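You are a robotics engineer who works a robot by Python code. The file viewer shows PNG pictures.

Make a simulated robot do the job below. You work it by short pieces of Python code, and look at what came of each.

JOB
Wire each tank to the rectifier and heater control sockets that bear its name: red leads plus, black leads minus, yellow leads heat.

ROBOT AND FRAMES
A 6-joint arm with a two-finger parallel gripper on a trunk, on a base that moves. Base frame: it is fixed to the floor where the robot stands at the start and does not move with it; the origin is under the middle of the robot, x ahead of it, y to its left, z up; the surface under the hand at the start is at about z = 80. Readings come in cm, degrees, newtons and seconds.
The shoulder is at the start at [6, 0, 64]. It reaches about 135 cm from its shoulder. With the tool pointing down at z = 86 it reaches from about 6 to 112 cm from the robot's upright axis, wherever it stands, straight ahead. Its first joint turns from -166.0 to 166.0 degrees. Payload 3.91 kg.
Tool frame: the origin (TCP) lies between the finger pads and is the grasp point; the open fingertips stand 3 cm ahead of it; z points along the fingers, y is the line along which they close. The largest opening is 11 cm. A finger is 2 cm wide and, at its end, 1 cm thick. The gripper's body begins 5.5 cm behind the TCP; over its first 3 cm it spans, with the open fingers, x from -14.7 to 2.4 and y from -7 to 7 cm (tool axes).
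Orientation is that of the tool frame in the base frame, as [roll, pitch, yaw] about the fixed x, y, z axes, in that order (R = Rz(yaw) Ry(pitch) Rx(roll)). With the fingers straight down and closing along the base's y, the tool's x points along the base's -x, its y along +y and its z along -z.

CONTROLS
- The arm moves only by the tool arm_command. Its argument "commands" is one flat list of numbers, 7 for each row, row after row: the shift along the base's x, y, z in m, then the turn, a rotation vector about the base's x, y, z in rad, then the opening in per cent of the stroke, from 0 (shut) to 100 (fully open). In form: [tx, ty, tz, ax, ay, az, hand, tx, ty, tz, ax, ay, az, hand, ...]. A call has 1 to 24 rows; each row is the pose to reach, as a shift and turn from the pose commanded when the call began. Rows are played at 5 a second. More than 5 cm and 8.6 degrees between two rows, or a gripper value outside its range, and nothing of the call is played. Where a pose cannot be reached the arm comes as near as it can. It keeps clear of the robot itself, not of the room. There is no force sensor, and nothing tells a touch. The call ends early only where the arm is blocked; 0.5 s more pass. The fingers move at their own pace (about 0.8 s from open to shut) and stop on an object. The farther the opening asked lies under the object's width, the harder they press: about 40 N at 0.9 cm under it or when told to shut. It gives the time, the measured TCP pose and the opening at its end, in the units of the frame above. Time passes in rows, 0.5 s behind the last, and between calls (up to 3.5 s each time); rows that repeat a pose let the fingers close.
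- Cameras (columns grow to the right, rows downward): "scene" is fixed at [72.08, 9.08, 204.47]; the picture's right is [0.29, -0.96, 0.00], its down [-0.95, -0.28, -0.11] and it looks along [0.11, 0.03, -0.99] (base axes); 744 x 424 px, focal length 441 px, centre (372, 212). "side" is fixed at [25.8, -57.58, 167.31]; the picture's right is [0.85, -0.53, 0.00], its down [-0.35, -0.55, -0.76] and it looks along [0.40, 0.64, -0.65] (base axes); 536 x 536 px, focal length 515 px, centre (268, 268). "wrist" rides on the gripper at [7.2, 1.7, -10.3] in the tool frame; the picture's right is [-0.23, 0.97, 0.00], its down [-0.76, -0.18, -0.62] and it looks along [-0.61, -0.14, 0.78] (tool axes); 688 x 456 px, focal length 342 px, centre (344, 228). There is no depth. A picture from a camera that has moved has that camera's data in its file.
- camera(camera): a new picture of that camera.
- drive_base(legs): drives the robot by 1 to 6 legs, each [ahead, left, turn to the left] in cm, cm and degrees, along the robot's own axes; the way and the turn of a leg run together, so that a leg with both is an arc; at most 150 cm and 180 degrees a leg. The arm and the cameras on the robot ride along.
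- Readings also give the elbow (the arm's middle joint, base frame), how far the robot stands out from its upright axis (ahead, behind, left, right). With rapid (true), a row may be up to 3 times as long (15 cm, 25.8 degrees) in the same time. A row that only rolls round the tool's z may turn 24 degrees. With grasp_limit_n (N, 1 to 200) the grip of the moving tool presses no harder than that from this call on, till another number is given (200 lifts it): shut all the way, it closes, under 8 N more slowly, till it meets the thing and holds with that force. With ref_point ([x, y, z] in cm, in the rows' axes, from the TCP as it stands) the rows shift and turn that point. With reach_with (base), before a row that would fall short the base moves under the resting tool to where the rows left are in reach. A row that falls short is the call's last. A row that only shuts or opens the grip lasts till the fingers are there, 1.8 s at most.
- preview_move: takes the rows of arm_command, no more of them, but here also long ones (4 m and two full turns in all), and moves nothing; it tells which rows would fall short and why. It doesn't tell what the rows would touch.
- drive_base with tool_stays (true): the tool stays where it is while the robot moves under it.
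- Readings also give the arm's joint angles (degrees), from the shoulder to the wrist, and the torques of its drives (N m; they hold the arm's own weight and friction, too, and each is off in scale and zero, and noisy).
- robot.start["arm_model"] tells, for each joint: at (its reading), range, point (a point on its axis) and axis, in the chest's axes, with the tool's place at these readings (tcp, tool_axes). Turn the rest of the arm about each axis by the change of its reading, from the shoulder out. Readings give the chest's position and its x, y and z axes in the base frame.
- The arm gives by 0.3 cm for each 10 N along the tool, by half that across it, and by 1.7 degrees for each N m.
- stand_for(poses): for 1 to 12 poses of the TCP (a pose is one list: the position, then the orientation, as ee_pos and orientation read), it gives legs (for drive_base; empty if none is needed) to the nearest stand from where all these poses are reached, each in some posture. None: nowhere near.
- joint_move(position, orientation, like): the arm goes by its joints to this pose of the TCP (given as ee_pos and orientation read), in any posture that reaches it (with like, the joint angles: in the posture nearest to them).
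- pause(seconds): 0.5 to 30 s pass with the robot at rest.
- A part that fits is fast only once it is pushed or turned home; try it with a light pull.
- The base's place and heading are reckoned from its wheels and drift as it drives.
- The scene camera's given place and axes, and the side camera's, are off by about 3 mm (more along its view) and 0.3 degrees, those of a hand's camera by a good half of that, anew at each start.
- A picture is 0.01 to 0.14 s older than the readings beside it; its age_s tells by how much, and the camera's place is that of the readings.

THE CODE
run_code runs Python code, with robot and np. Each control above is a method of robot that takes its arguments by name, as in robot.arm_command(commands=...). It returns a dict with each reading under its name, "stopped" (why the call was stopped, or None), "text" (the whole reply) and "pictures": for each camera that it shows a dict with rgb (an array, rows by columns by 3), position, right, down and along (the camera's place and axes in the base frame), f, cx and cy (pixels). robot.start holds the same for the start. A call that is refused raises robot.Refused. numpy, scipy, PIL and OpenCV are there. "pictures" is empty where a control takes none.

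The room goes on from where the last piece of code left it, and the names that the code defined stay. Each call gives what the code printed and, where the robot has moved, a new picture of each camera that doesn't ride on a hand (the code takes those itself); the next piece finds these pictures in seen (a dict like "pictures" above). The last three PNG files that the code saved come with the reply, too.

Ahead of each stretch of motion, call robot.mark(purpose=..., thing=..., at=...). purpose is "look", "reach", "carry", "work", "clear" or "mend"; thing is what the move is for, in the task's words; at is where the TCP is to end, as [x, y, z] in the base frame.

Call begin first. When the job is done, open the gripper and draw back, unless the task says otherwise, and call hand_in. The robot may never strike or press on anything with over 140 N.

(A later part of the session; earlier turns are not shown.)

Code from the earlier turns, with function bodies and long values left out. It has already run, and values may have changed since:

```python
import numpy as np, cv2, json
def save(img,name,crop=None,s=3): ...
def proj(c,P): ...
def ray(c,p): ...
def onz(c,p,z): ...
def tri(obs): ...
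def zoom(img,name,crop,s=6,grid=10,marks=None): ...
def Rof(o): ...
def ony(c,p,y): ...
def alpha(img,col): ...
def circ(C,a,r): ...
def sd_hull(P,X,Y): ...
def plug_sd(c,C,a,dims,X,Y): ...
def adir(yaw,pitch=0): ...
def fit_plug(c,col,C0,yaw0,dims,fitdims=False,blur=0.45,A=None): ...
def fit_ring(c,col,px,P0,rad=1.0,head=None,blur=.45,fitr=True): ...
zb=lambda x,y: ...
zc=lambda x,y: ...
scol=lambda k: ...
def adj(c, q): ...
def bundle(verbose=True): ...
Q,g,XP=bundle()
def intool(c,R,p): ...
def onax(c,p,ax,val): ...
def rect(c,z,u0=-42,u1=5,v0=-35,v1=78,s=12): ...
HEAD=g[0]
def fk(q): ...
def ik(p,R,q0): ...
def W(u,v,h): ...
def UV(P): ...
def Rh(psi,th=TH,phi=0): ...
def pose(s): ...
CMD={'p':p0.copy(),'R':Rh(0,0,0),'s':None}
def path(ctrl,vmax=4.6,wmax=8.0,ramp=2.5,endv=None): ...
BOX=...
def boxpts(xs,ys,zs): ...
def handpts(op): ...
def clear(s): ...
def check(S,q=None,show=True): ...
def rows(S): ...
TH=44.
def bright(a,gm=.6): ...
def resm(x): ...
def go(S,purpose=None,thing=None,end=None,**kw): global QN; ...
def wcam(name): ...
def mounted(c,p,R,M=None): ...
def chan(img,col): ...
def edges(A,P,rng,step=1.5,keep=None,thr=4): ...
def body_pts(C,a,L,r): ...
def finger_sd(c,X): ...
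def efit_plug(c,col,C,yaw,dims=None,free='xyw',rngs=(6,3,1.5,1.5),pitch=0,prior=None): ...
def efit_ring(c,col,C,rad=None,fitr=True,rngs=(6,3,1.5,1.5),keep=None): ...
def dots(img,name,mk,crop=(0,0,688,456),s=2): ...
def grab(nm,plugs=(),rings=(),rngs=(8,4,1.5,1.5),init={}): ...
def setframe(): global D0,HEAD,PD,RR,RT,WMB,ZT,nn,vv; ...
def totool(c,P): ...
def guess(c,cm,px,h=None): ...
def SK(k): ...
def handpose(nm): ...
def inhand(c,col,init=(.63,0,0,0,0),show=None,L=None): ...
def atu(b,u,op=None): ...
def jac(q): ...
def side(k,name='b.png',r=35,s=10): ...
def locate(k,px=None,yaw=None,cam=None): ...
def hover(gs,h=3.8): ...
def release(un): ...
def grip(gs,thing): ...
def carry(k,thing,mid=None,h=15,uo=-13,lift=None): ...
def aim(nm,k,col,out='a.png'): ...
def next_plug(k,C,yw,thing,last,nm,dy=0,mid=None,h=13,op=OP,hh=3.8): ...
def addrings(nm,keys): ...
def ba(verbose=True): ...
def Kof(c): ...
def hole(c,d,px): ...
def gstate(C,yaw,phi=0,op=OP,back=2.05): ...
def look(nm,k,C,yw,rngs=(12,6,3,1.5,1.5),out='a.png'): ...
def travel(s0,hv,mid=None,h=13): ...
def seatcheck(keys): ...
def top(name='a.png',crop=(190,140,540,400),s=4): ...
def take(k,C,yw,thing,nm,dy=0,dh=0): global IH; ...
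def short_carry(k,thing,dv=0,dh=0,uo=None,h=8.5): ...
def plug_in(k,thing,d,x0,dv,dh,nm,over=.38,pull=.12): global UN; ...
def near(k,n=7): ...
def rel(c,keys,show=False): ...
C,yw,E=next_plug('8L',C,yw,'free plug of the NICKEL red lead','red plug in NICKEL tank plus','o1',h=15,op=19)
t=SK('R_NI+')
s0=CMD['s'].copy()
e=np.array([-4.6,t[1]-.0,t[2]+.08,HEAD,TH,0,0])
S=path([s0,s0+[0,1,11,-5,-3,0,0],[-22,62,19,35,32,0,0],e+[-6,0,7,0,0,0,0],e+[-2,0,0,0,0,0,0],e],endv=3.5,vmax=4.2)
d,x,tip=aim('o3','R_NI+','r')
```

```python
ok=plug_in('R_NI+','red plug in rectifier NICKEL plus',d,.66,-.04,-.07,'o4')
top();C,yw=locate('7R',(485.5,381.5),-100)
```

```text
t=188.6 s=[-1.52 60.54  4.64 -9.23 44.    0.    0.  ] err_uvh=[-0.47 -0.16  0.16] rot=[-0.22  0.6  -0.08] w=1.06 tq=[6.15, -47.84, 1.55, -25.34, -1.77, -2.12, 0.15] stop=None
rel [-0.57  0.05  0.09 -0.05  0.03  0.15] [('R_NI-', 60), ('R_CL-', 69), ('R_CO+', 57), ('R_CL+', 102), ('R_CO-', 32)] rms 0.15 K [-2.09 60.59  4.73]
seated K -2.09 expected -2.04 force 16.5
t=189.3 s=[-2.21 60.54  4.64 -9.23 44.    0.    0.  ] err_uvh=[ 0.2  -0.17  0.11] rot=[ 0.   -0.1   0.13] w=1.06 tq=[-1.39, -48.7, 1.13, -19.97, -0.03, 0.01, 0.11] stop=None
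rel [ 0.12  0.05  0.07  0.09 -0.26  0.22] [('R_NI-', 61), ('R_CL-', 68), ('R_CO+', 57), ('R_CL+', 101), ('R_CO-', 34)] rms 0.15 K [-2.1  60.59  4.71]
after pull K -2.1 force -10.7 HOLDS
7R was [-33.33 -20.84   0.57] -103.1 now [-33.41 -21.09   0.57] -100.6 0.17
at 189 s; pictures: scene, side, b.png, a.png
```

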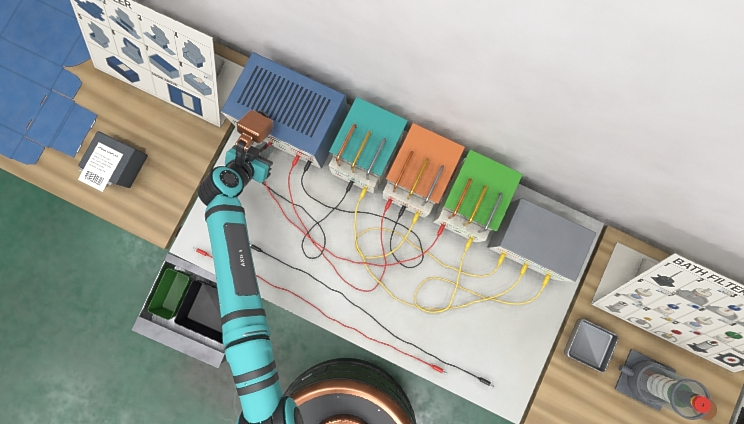

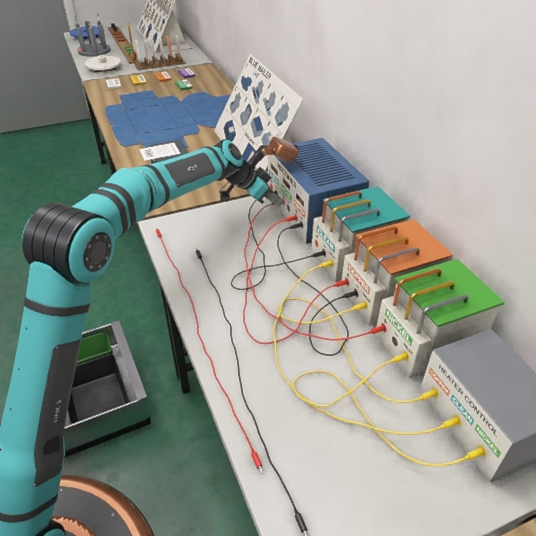

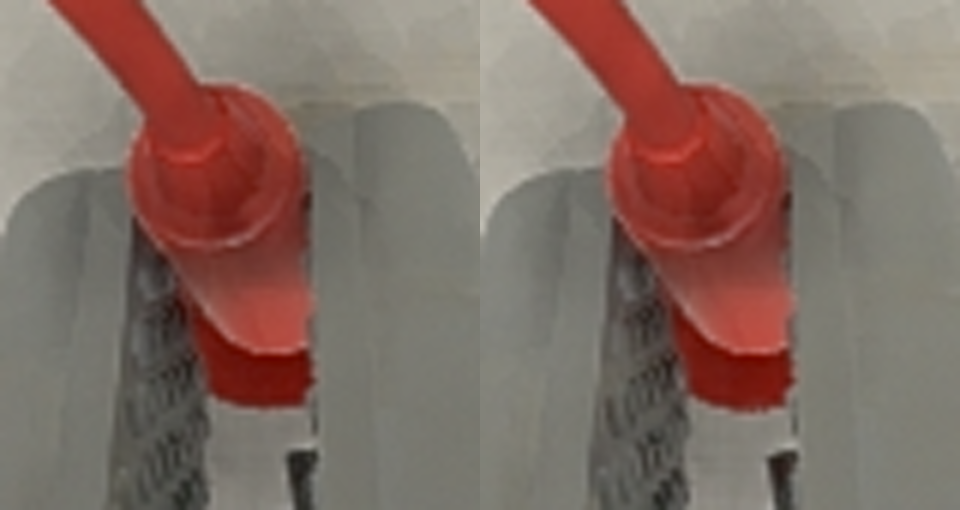

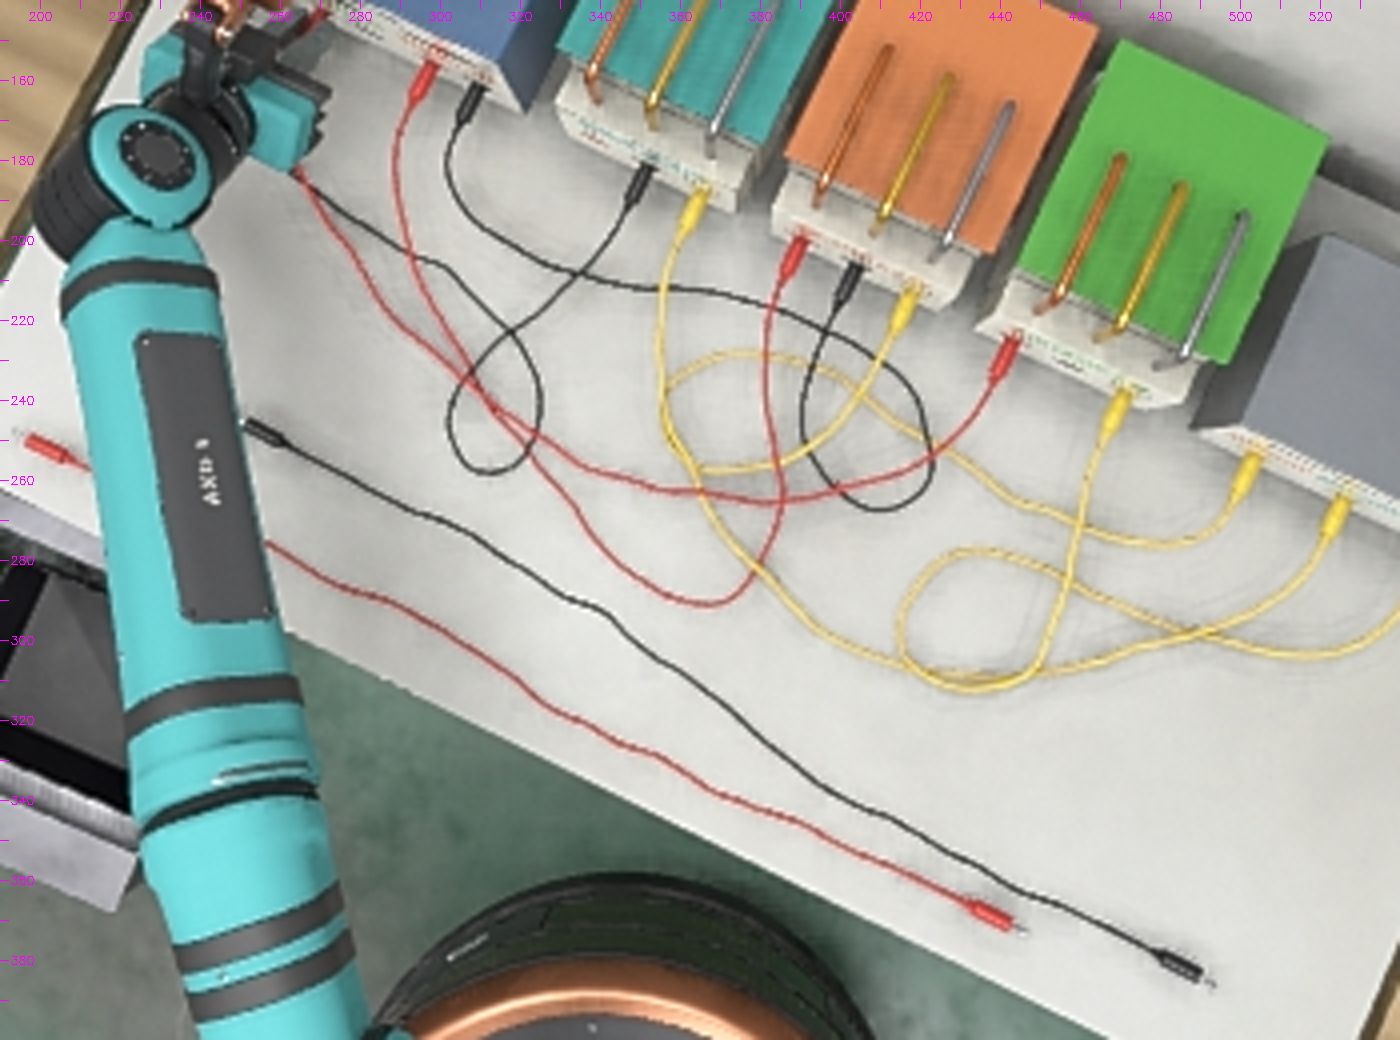

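```python
C,yw,E=next_plug('7R',C,yw,'right plug of the third black lead','red plug in rectifier NICKEL plus','p1',h=16)
```

```text
22 rows; q [ 16.  -6. 125. -49.  66. 108.] min [-34.  -7.  77. -49.  46.  64.] max [ 16.  29. 125. -36.  70. 108.] step [4. 3. 3. 2. 3. 3.] 
  clear(box,table) {'finger': (1.11, 3.3), 'body': (5.77, 8.3), 'copper': (3.88, 18.1), 'cam': (15.35, 7.02), 'wrist': (8.98, 11.29)}
t=190.3 s=[-2.01 60.54  4.64 -9.23 44.    0.   23.  ] err_uvh=[-0.06 -0.07  0.06] rot=[ 0.07 -0.1   0.29] w=2.55 tq=[0.21, -51.5, 1.72, -21.62, -0.59, -0.53, 0.16] stop=None
t=195.7 s=[ -33.38  -19.93    3.8  -100.57   44.      0.     23.  ] err_uvh=[-0.04 -0.16  0.21] rot=[-0.1   0.07 -0.2 ] w=2.55 tq=[-0.31, -16.98, 1.44, -19.64, -0.91, 0.3, 0.19] stop=None
7R fit [-33.53 -20.7    0.64] -101.0 (0.23, 57, 68) shift [-0.11  0.39  0.  ]
   free [-33.59 -21.14   0.46] [-100.91   -0.99] (0.33, 69, 71)
at 196 s; pictures: scene, side, a.png
```

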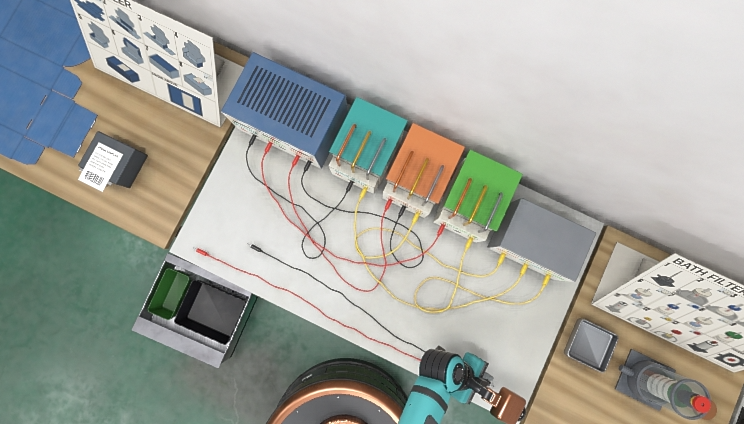

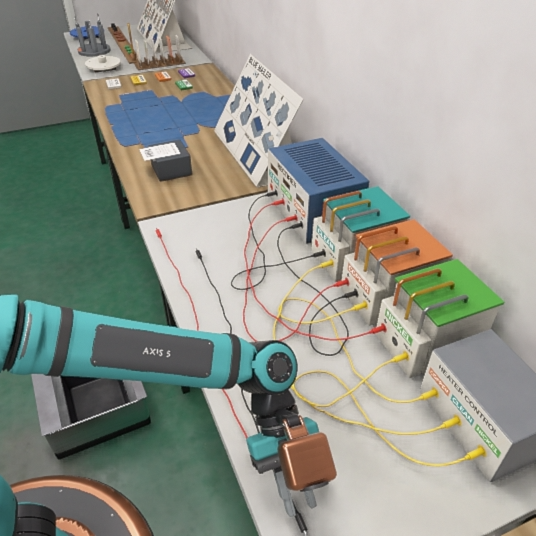

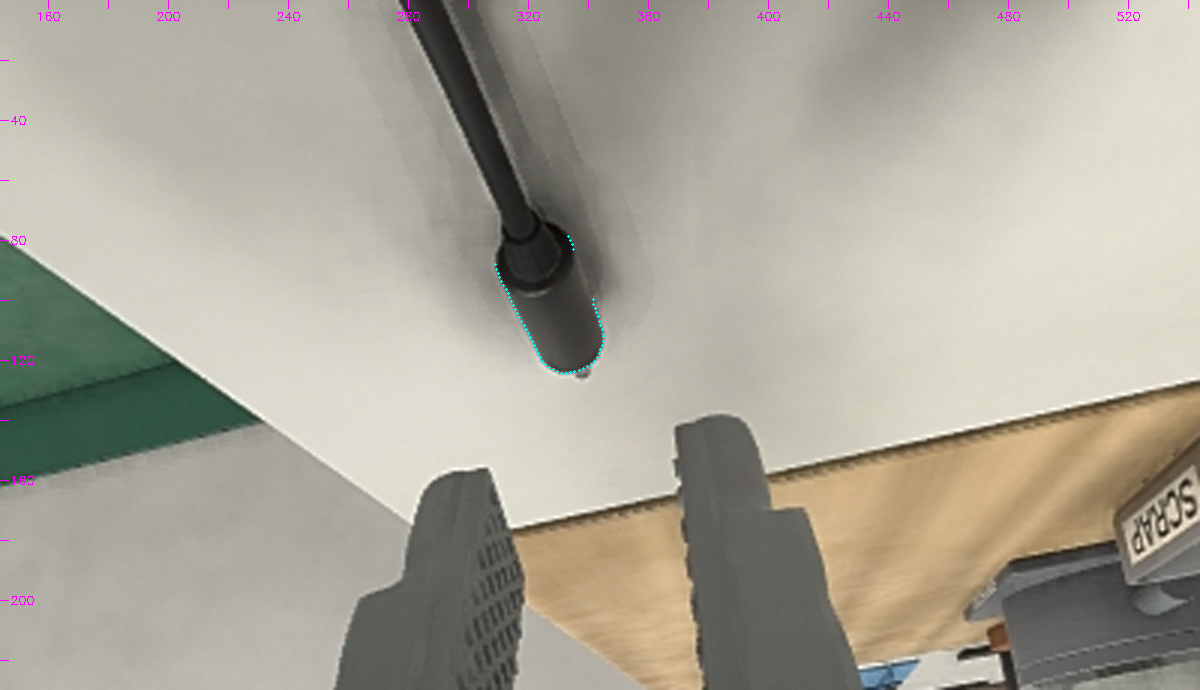

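```python
take('7R',C+adir(yw)*.25,yw,'right plug of the third black lead','p2',dh=-.06)
DV=0
carry('T_NI-','black lead to NICKEL tank minus',lift=[1,0,7,5,-2,0,0],mid=[[-17,-9,14,-48,32,0,0]])
d,x,tip=aim('p3','T_NI-','k')
```

```text
5 rows; q [ 16.  -4. 127. -50.  64. 111.] min [ 16.  -6. 125. -50.  64. 108.] max [ 16.  -4. 127. -49.  66. 111.] step [0. 1. 1. 1. 1. 1.] 
  clear(box,table) {'finger': (30.51, 0.08), 'body': (27.61, 5.08), 'copper': (29.64, 14.88), 'cam': (29.81, 3.8), 'wrist': (27.05, 8.07)}
t=197.4 s=[ -33.51  -20.28    0.58 -101.04   44.      0.      0.  ] err_uvh=[-0.04 -0.2   0.06] rot=[ 0.11  0.21 -0.17] w=1.01 tq=[0.01, -18.19, 1.62, -19.35, -0.9, 0.34, 0.18] stop=None
in hand [ 0.68 -0.01  0.08 -0.67 -0.2 ] tip(a,y,up) [ 3.56 -0.04  0.07] n 21 rms 0.1308558137088115
16 rows; q [  7.   6. 111.  -4.  19.   6.] min [  7.  -7. 111. -50.  19.   6.] max [ 16.   6. 127.  -4.  64. 111.] step [ 1.  3.  2.  7.  6. 11.] 
  clear(box,table) {'finger': (3.16, 1.2), 'body': (8.11, 6.24), 'copper': (2.94, 15.98), 'cam': (17.45, 5.01), 'wrist': (11.93, 9.26)}
t=201.1 s=[-4.6   3.23  4.63 -9.23 44.    0.    0.  ] err_uvh=[-0.1  -0.03  0.14] rot=[-0.36 -0.1  -0.22] w=1.01 tq=[-0.47, -28.62, 1.32, -21.32, 0.01, -1.16, 0.12] stop=None
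rel [-0.15  0.02 -0.02 -0.24 -0.14 -0.1 ] [('T_NI+', 57), ('T_NIh', 12), ('T_COh', 66), ('H_COh', 47), ('T_CO-', 43), ('H_CLh', 39)] rms 0.12 K [-4.75  3.25  4.61]
in hand [ 0.68  0.    0.05 -0.17 -1.57] tip(a,y,up) [ 3.57 -0.   -0.02] n 23 rms 0.43140305815939284
socket [0.01 3.23 4.63] K offset [ 0.02 -0.02] tip offset [ 0.02 -0.05]
at 201 s; pictures: scene, side, c.png, a.png
```

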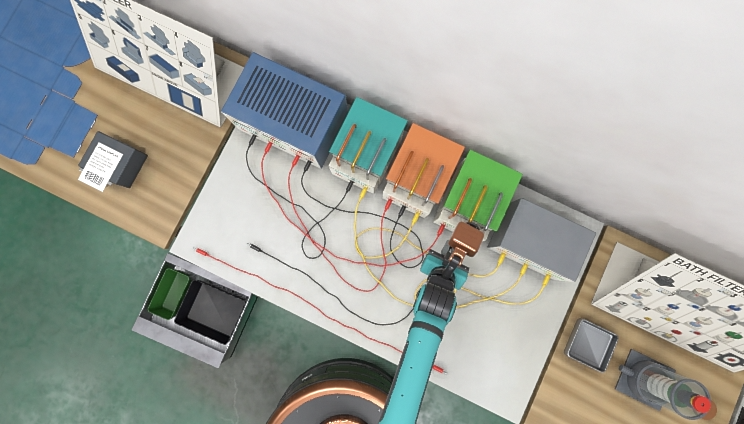

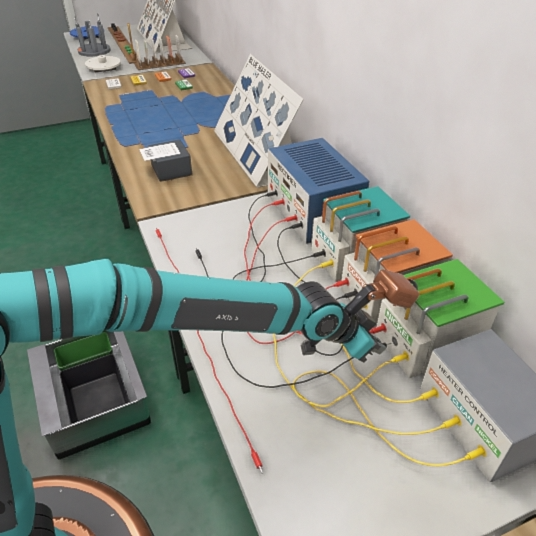

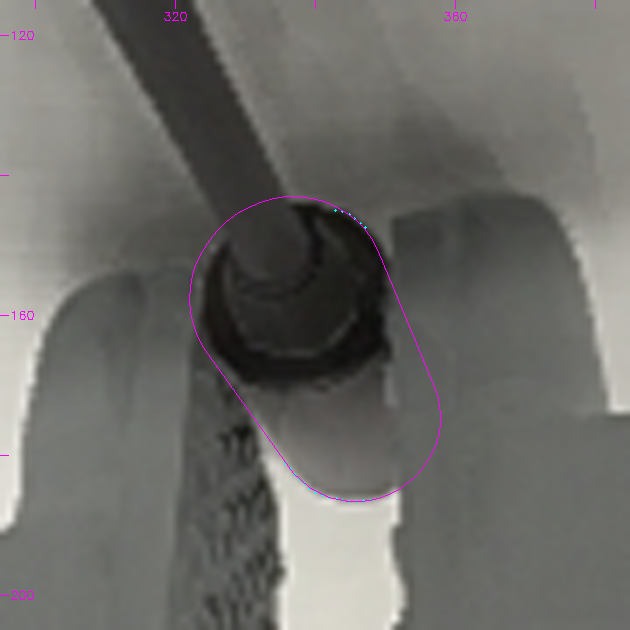

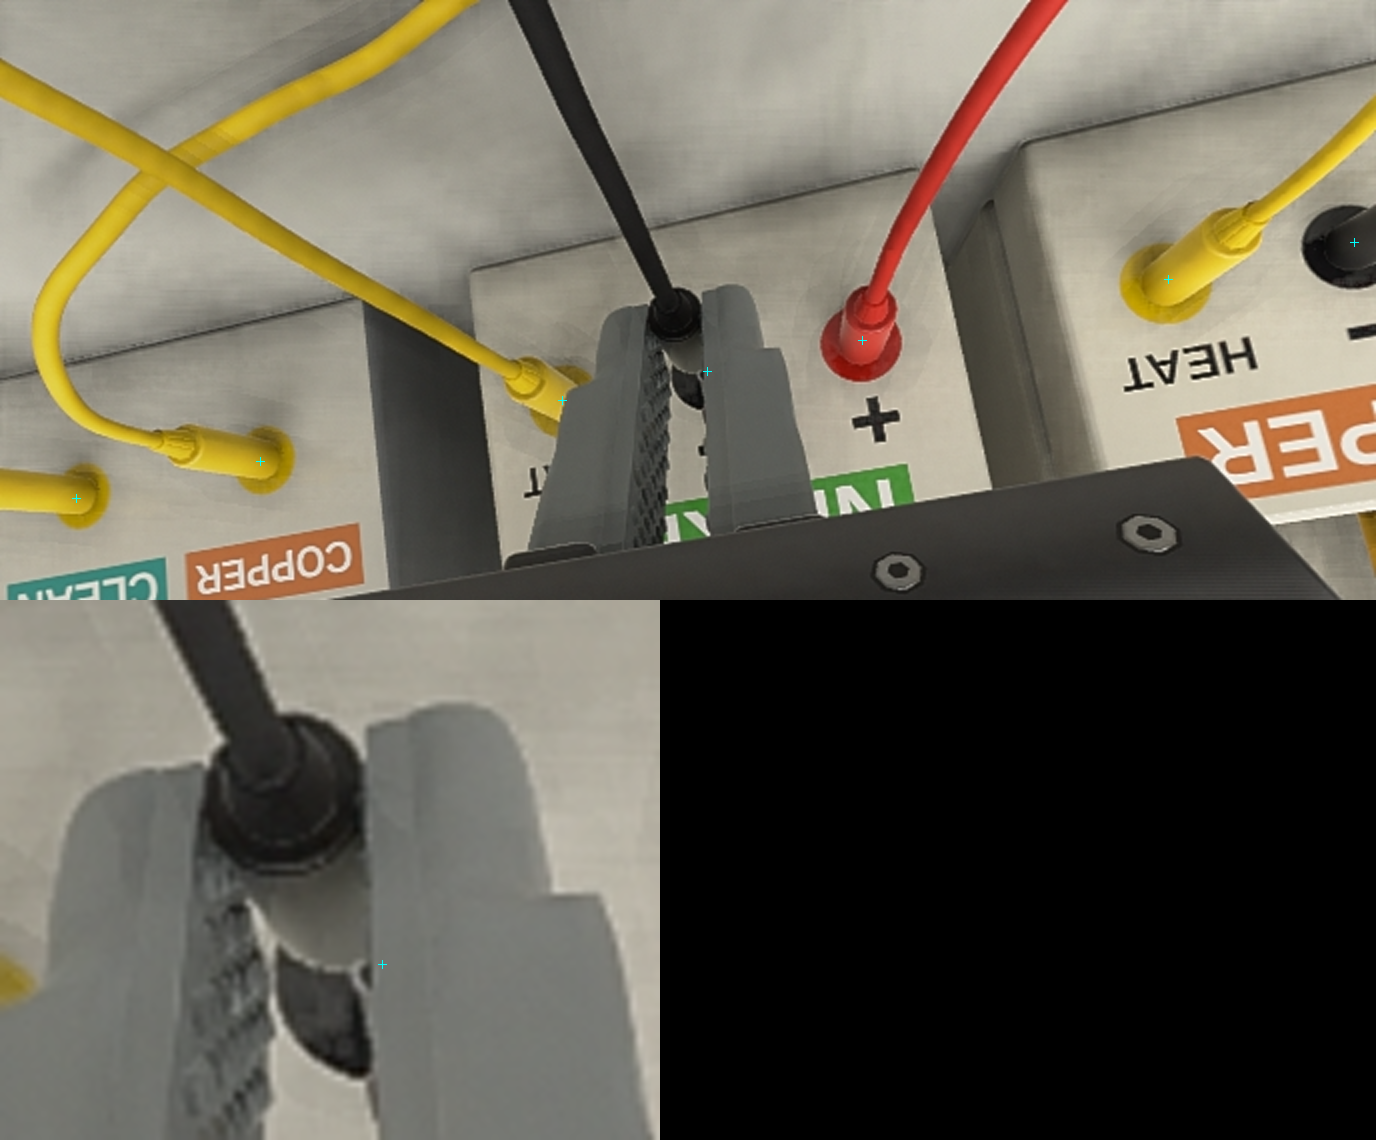

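```python
ok=plug_in('T_NI-','black plug in NICKEL tank minus',d,1.0,-.02,.03,'p4')
top();C,yw=locate('7L',(255.5,248),80)
```

```text
t=203.0 s=[-1.85  3.21  4.66 -9.23 44.    0.    0.  ] err_uvh=[-0.64  0.03  0.02] rot=[ 0.07  0.5  -0.01] w=1.01 tq=[2.06, -26.46, 1.33, -26.26, -0.19, -3.71, 0.3] stop=None
rel [-0.65  0.07  0.04  0.11 -0.02  0.13] [('T_NI+', 65), ('T_NIh', 40), ('T_COh', 76), ('H_COh', 53)] rms 0.14 K [-2.5   3.28  4.7 ]
seated K -2.5 expected -2.38 force 14.0
t=203.7 s=[-2.62  3.21  4.66 -9.23 44.    0.    0.  ] err_uvh=[ 0.16 -0.05  0.11] rot=[ 0.14 -0.2   0.16] w=1.02 tq=[0.88, -30.85, 1.45, -19.01, 0.1, -0.01, 0.17] stop=None
rel [ 0.12  0.04  0.    0.16 -0.19  0.08] [('T_NI+', 66), ('T_NIh', 39), ('T_COh', 76), ('H_COh', 53), ('H_CLh', 20)] rms 0.13 K [-2.5   3.25  4.66]
after pull K -2.5 force -6.5 HOLDS
7L was [-28.36  51.29   0.57] 76.1 now [-28.32  52.05   0.57] 79.1 0.18
at 204 s; pictures: scene, side, b.png, a.png
```

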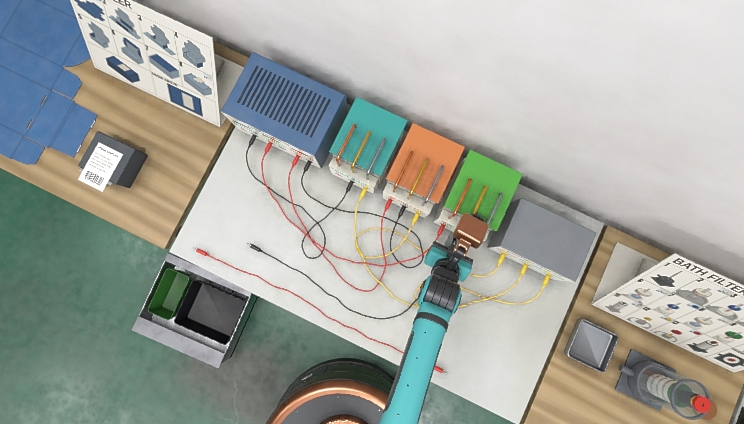

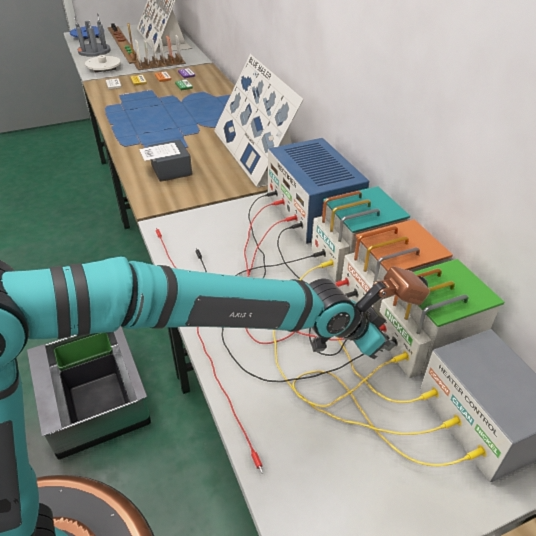

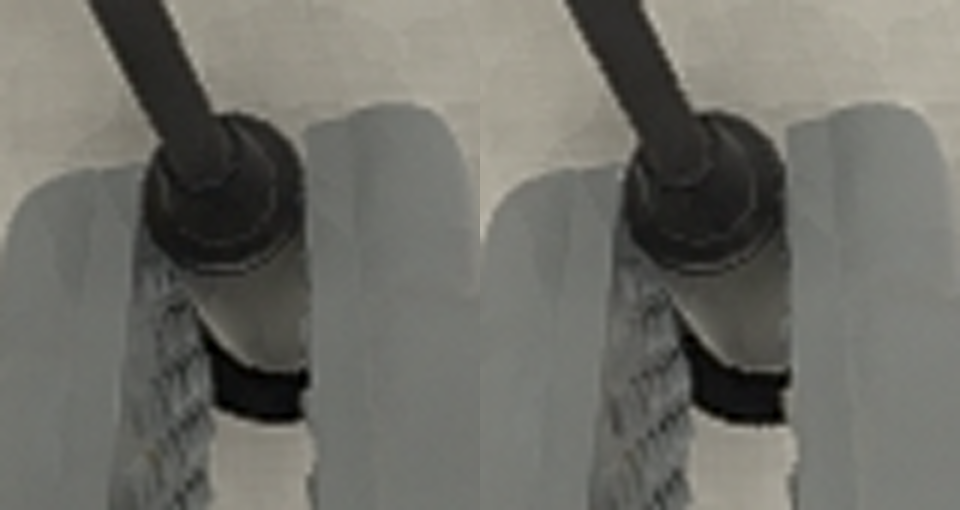

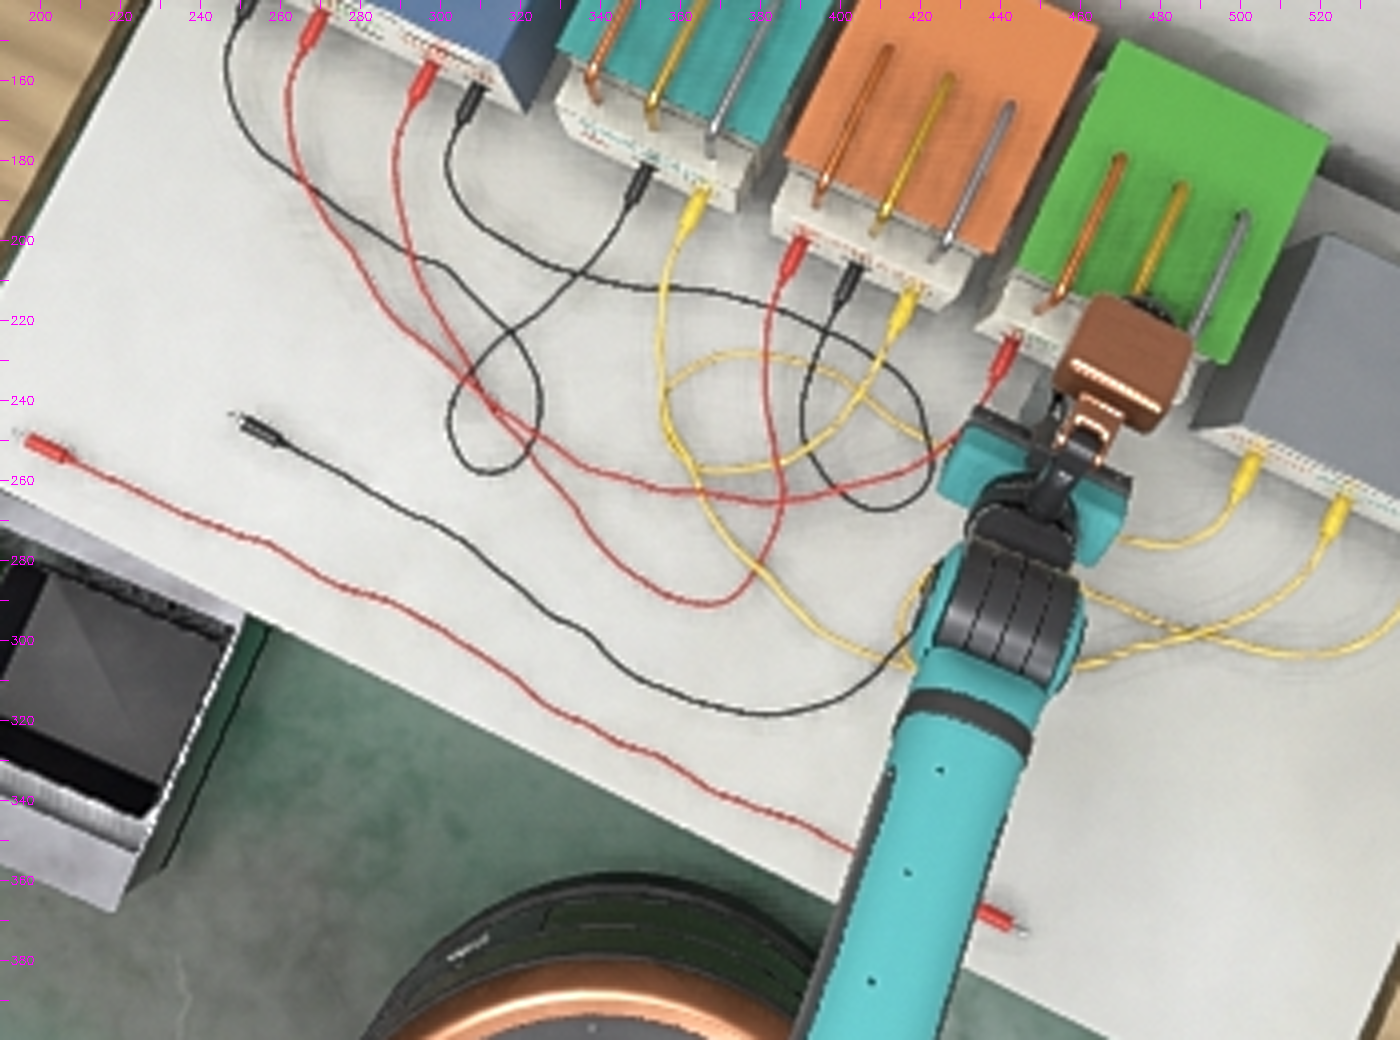

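```python
C,yw,E=next_plug('7L',C,yw,'free plug of the NICKEL black lead','black plug in NICKEL tank minus','q1',h=15)
```

```text
15 rows; q [-24.   8. 110.  52.  47. -87.] min [-24.   1. 107.  -4.  19. -87.] max [  7.   8. 110.  52.  48.   5.] step [3. 2. 1. 6. 5. 8.] 
  clear(box,table) {'finger': (1.52, 3.3), 'body': (6.8, 8.3), 'copper': (2.31, 18.1), 'cam': (15.77, 7.02), 'wrist': (10.2, 11.29)}
t=204.7 s=[-2.42  3.21  4.66 -9.23 44.    0.   23.  ] err_uvh=[ 0.08 -0.07  0.03] rot=[-0.    0.1   0.03] w=2.51 tq=[-0.13, -31.64, 1.57, -20.99, -0.02, -1.12, 0.22] stop=None
t=208.4 s=[-28.35  50.88   3.8   79.1   44.     0.    23.  ] err_uvh=[-0.01 -0.04 -0.08] rot=[-0.2   0.08 -0.13] w=2.51 tq=[0.23, -30.55, 1.61, -20.97, 0.94, -0.04, 0.19] stop=None
7L fit [-28.45  51.89   0.64] 78.8 (0.23, 71, 73) shift [-0.13 -0.16  0.  ]
   free [-28.46  51.84   0.68] [78.51 -1.19] (0.19, 70, 72)
at 208 s; pictures: scene, side, a.png
```

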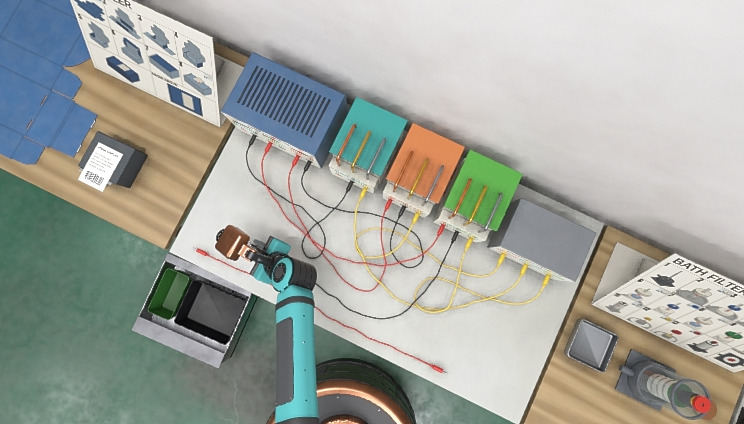

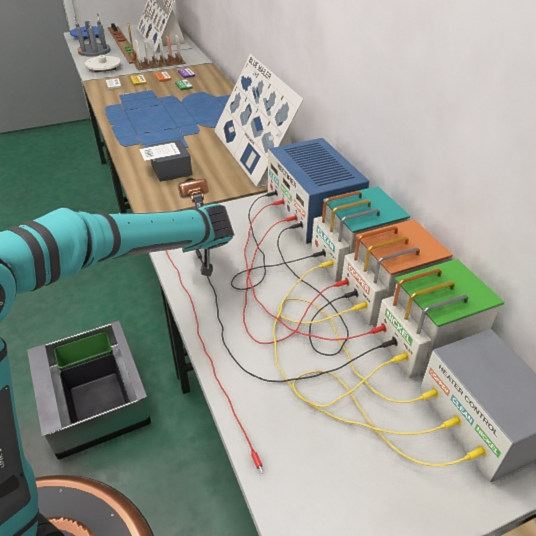

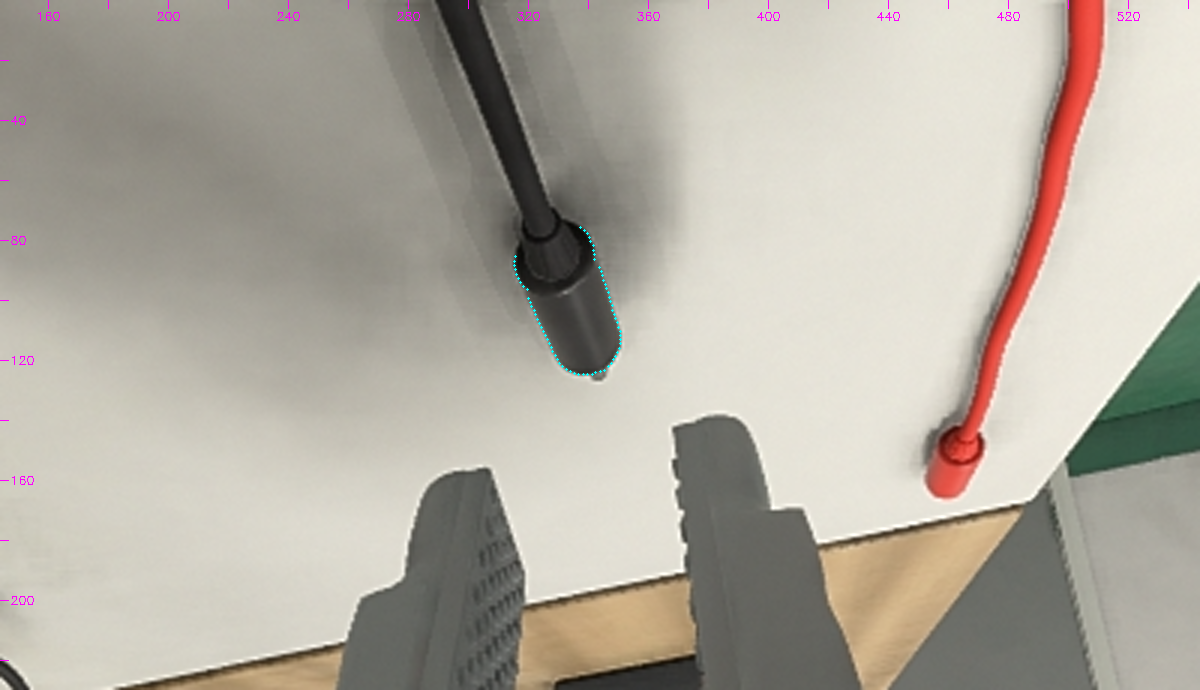

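```python
take('7L',C+adir(yw)*.1,yw,'free plug of the NICKEL black lead','q2',dh=-.01)
t=SK('R_NI-');s0=CMD['s'].copy();e=np.array([-4.6,t[1]-.04,t[2]+.04,HEAD,TH,0,0])
S=path([s0,s0+[0,1,10,-5,-3,0,0],[-21,58,18,33,32,0,0],e+[-6,0,7,0,0,0,0],e+[-2,0,.2,0,0,0,0],e],endv=3.5,vmax=4.2);check(S)
go(S,'carry','black lead to rectifier NICKEL minus',end=atu(e,-2))
d,x,tip=aim('q3','R_NI-','k')
```

```text
5 rows; q [-24.   9. 112.  54.  44. -90.] min [-24.   7. 110.  51.  44. -90.] max [-24.   9. 112.  54.  47. -86.] step [0. 1. 1. 1. 1. 1.] 
  clear(box,table) {'finger': (25.63, 0.13), 'body': (22.94, 5.13), 'copper': (24.44, 14.93), 'cam': (28.99, 3.85), 'wrist': (23.52, 8.12)}
t=210.1 s=[-28.47  51.32   0.63  78.78  44.     0.     0.  ] err_uvh=[-0.01  0.01  0.03] rot=[-0.1   0.   -0.28] w=1.02 tq=[-0.46, -30.56, 0.88, -18.85, 0.82, 0.03, 0.17] stop=None
in hand [ 0.71  0.02  0.03  1.36 -0.22] tip(a,y,up) [3.6  0.09 0.02] n 26 rms 0.1259239524298271
16 rows; q [-33.  26.  84. -43.  44.  67.] min [-35.   6.  84. -43.  41. -89.] max [-24.  26. 112.  54.  45.  67.] step [ 2.  3.  4.  9.  1. 15.] 
  clear(box,table) {'finger': (3.16, 1.2), 'body': (7.92, 6.24), 'copper': (3.33, 15.98), 'cam': (17.45, 5.01), 'wrist': (10.86, 9.26)}
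t=214.5 s=[-4.6  56.94  4.67 -9.23 44.    0.    0.  ] err_uvh=[-0.19 -0.02  0.  ] rot=[0.07 0.   0.19] w=1.02 tq=[0.65, -48.03, 1.46, -22.14, -0.6, -0.33, 0.16] stop=None
rel [-0.23  0.12 -0.07  0.02 -0.03  0.3 ] [('R_NI+', 56), ('R_CO+', 26), ('R_CL-', 62), ('R_CO-', 49), ('R_CL+', 90), ('T_CL+', 66), ('T_CL-', 44)] rms 0.12 K [-4.83 57.06  4.6 ]
in hand [ 0.64  0.04  0.    1.65 -1.67] tip(a,y,up) [ 3.52  0.12 -0.08] n 27 rms 0.44650314753238357
socket [-0.   56.98  4.63] K offset [ 0.08 -0.03] tip offset [ 0.2  -0.11]
at 215 s; pictures: scene, side, c.png, a.png
```

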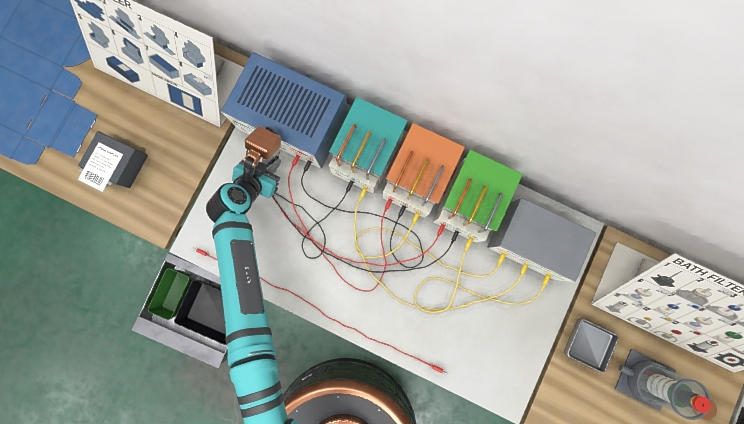

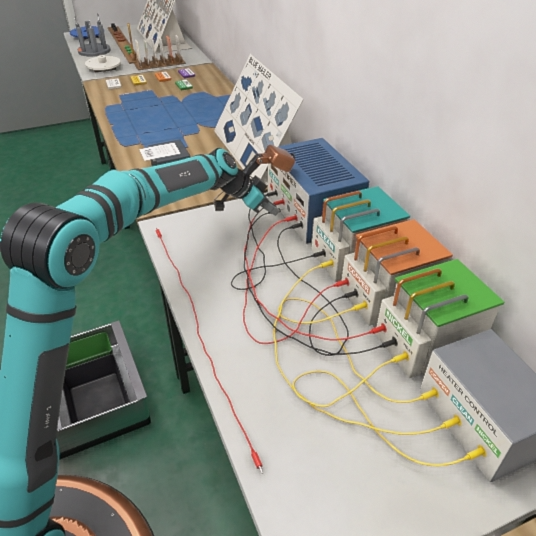

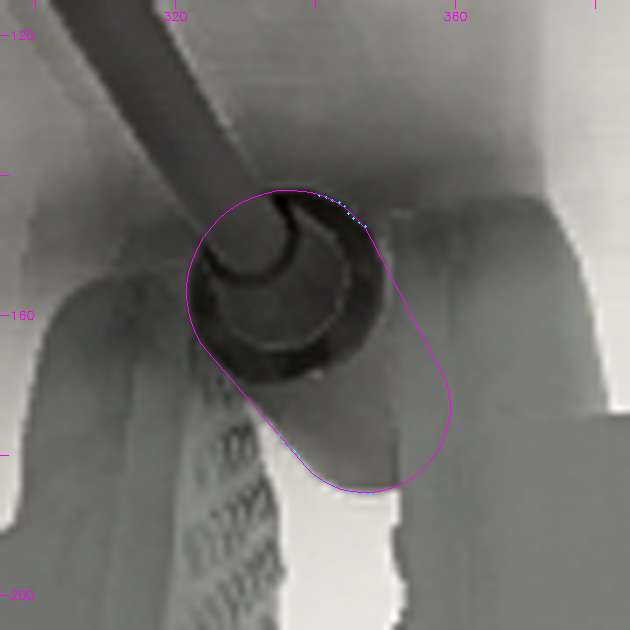

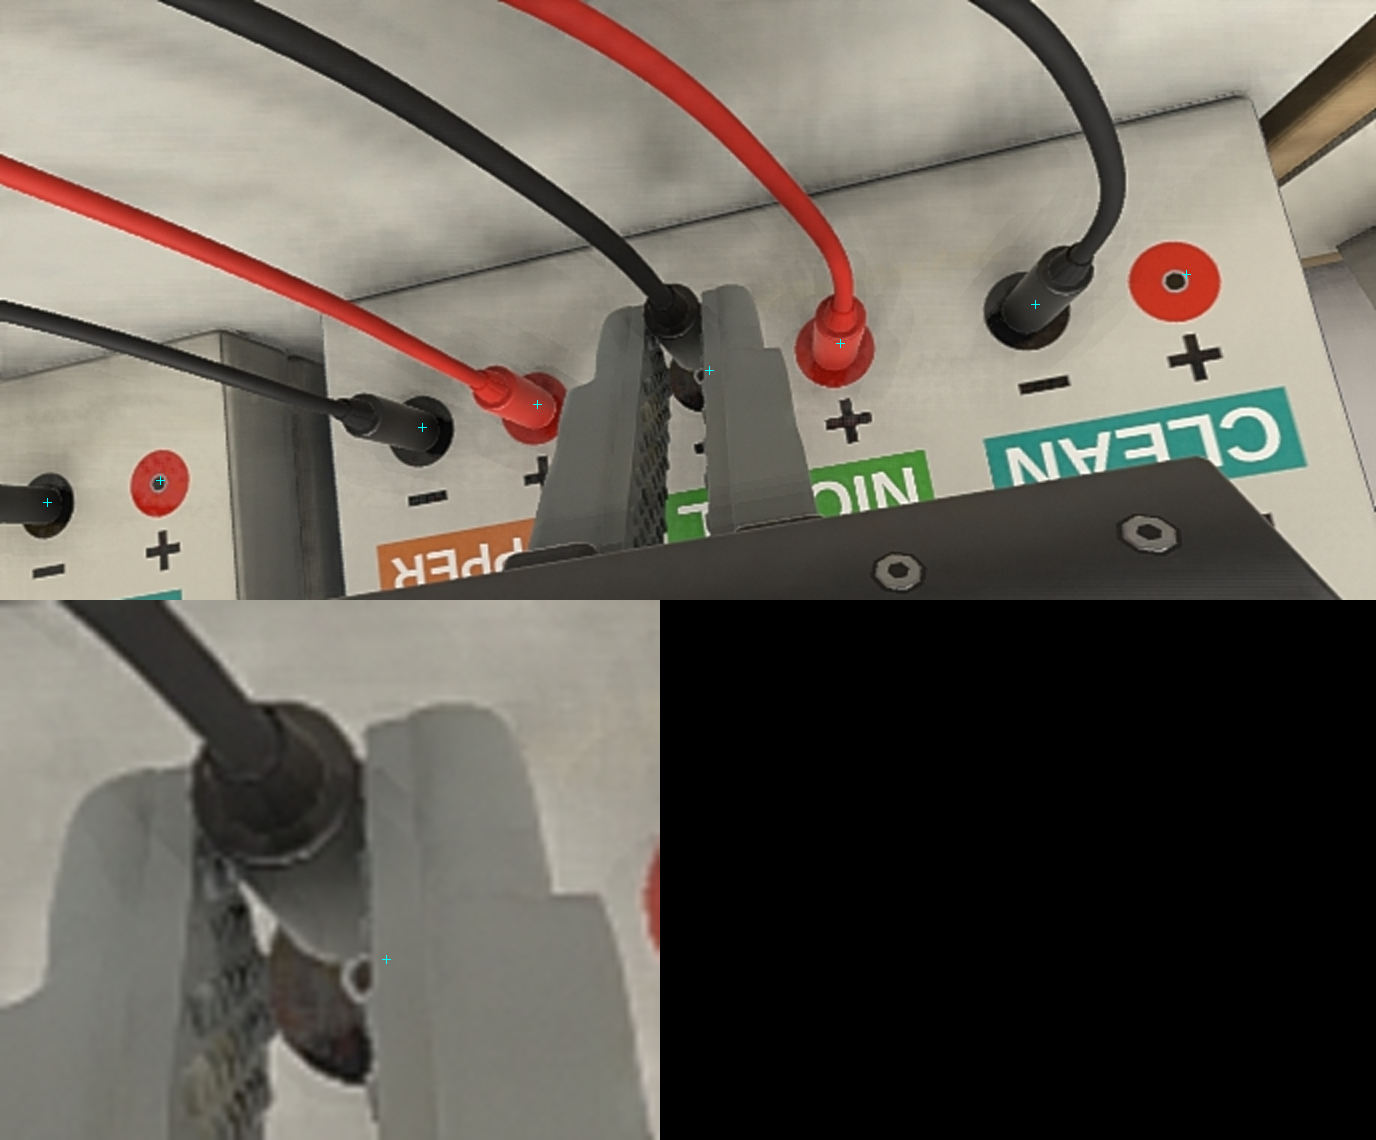

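```python
ok=plug_in('R_NI-','black plug in rectifier NICKEL minus',d,.84,-.18,.06,'q4')
top();C,yw=locate('9R');locate('9L');
```

```text
t=216.5 s=[-1.62 56.76  4.73 -9.23 44.    0.    0.  ] err_uvh=[-0.46  0.04  0.05] rot=[0.07 0.6  0.29] w=1.01 tq=[6.84, -48.39, 1.25, -26.14, -2.32, -1.76, 0.14] stop=None
rel [-0.58  0.13 -0.05  0.04  0.24  0.29] [('R_NI+', 66), ('R_CO+', 59), ('R_CL-', 74), ('R_CO-', 57), ('R_CL+', 106), ('T_CL+', 74)] rms 0.15 K [-2.2  56.89  4.68]
seated K -2.2 expected -2.22 force 18.2
t=217.1 s=[-2.32 56.76  4.73 -9.23 44.    0.    0.  ] err_uvh=[0.21 0.03 0.  ] rot=[0.14 0.   0.46] w=1.01 tq=[1.33, -50.24, 1.54, -20.81, -0.35, 0.95, 0.1] stop=None
rel [ 0.12  0.12 -0.07  0.17 -0.17  0.49] [('R_NI+', 66), ('R_CO+', 59), ('R_CL-', 74), ('R_CO-', 57), ('R_CL+', 101), ('T_CL+', 74)] rms 0.14 K [-2.2  56.88  4.66]
after pull K -2.2 force -9.4 HOLDS
9R was [-36.01  -8.06   0.57] -99.3 now [-36.01  -8.04   0.57] -99.4 0.06
9L was [-35.97  65.06   0.57] 80.9 now [-35.95  65.05   0.57] 81.2 0.06
at 217 s; pictures: scene, side, b.png, a.png
```

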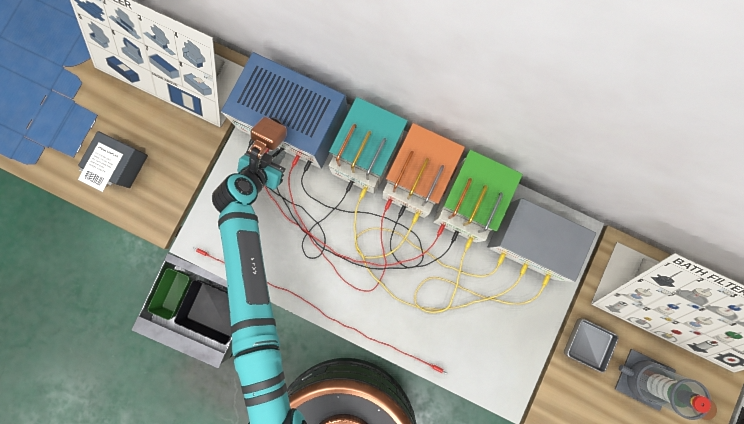

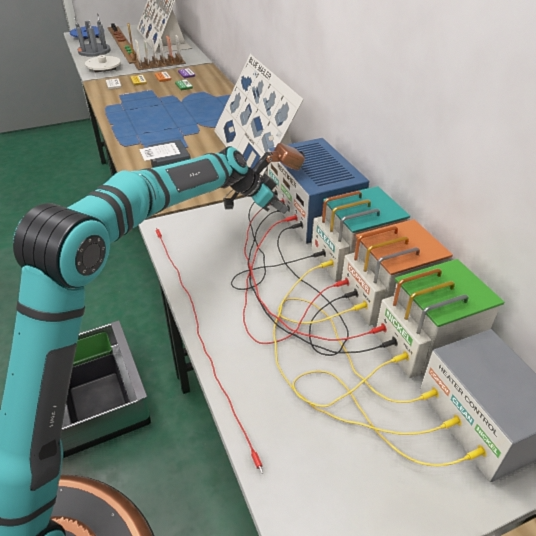

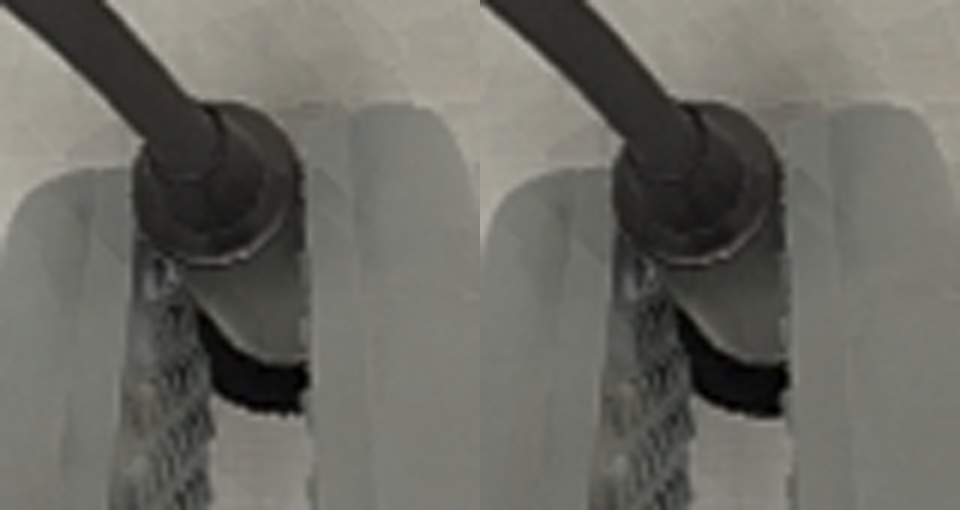

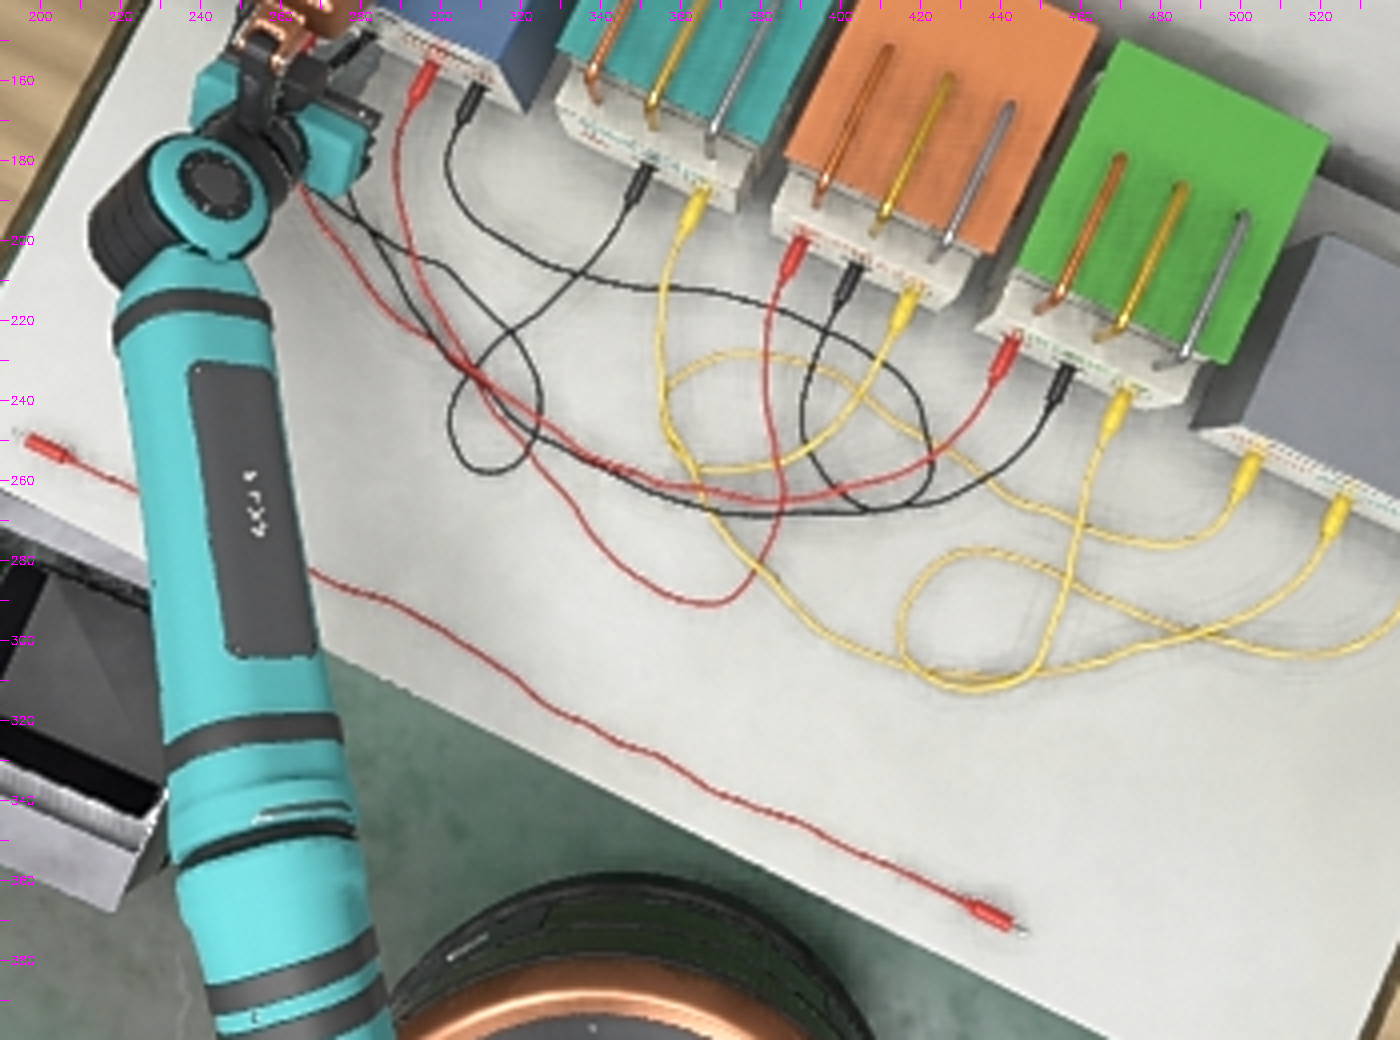

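```python
BOX.append((-2,14,75,110,32))
C,yw,E=next_plug('9L',XP['9L'],81,'left plug of the last red lead','black plug in rectifier NICKEL minus','r1',h=12)
```

```text
15 rows; q [-37.  10. 107.  49.  40. -77.] min [-37.   9.  81. -42.  38. -77.] max [-32.  27. 107.  49.  45.  65.] step [ 0.  3.  3.  8.  1. 13.] 
  clear(box,table) {'finger': (1.23, 3.3), 'body': (5.89, 8.3), 'copper': (3.97, 18.1), 'cam': (15.49, 7.02), 'wrist': (9.12, 11.29)}
t=217.8 s=[-2.12 56.76  4.73 -9.23 44.    0.   23.  ] err_uvh=[-0.2  -0.08  0.16] rot=[ 0.14 -0.1   0.06] w=2.49 tq=[-0.51, -49.0, 1.68, -21.82, -0.51, -0.44, 0.16] stop=None
t=221.8 s=[-35.96  63.89   3.8   81.    44.     0.    23.  ] err_uvh=[-0.13 -0.05  0.06] rot=[-0.1   0.07  0.07] w=2.49 tq=[0.17, -33.0, 1.74, -21.32, 0.69, -0.14, 0.18] stop=None
9L fit [-35.99  65.07   0.64] 80.5 (0.15, 72, 72) shift [-0.02  0.02  0.  ]
   free [-35.99  65.1    0.63] [80.48 -0.52] (0.14, 72, 72)
at 222 s; pictures: scene, side, a.png
```

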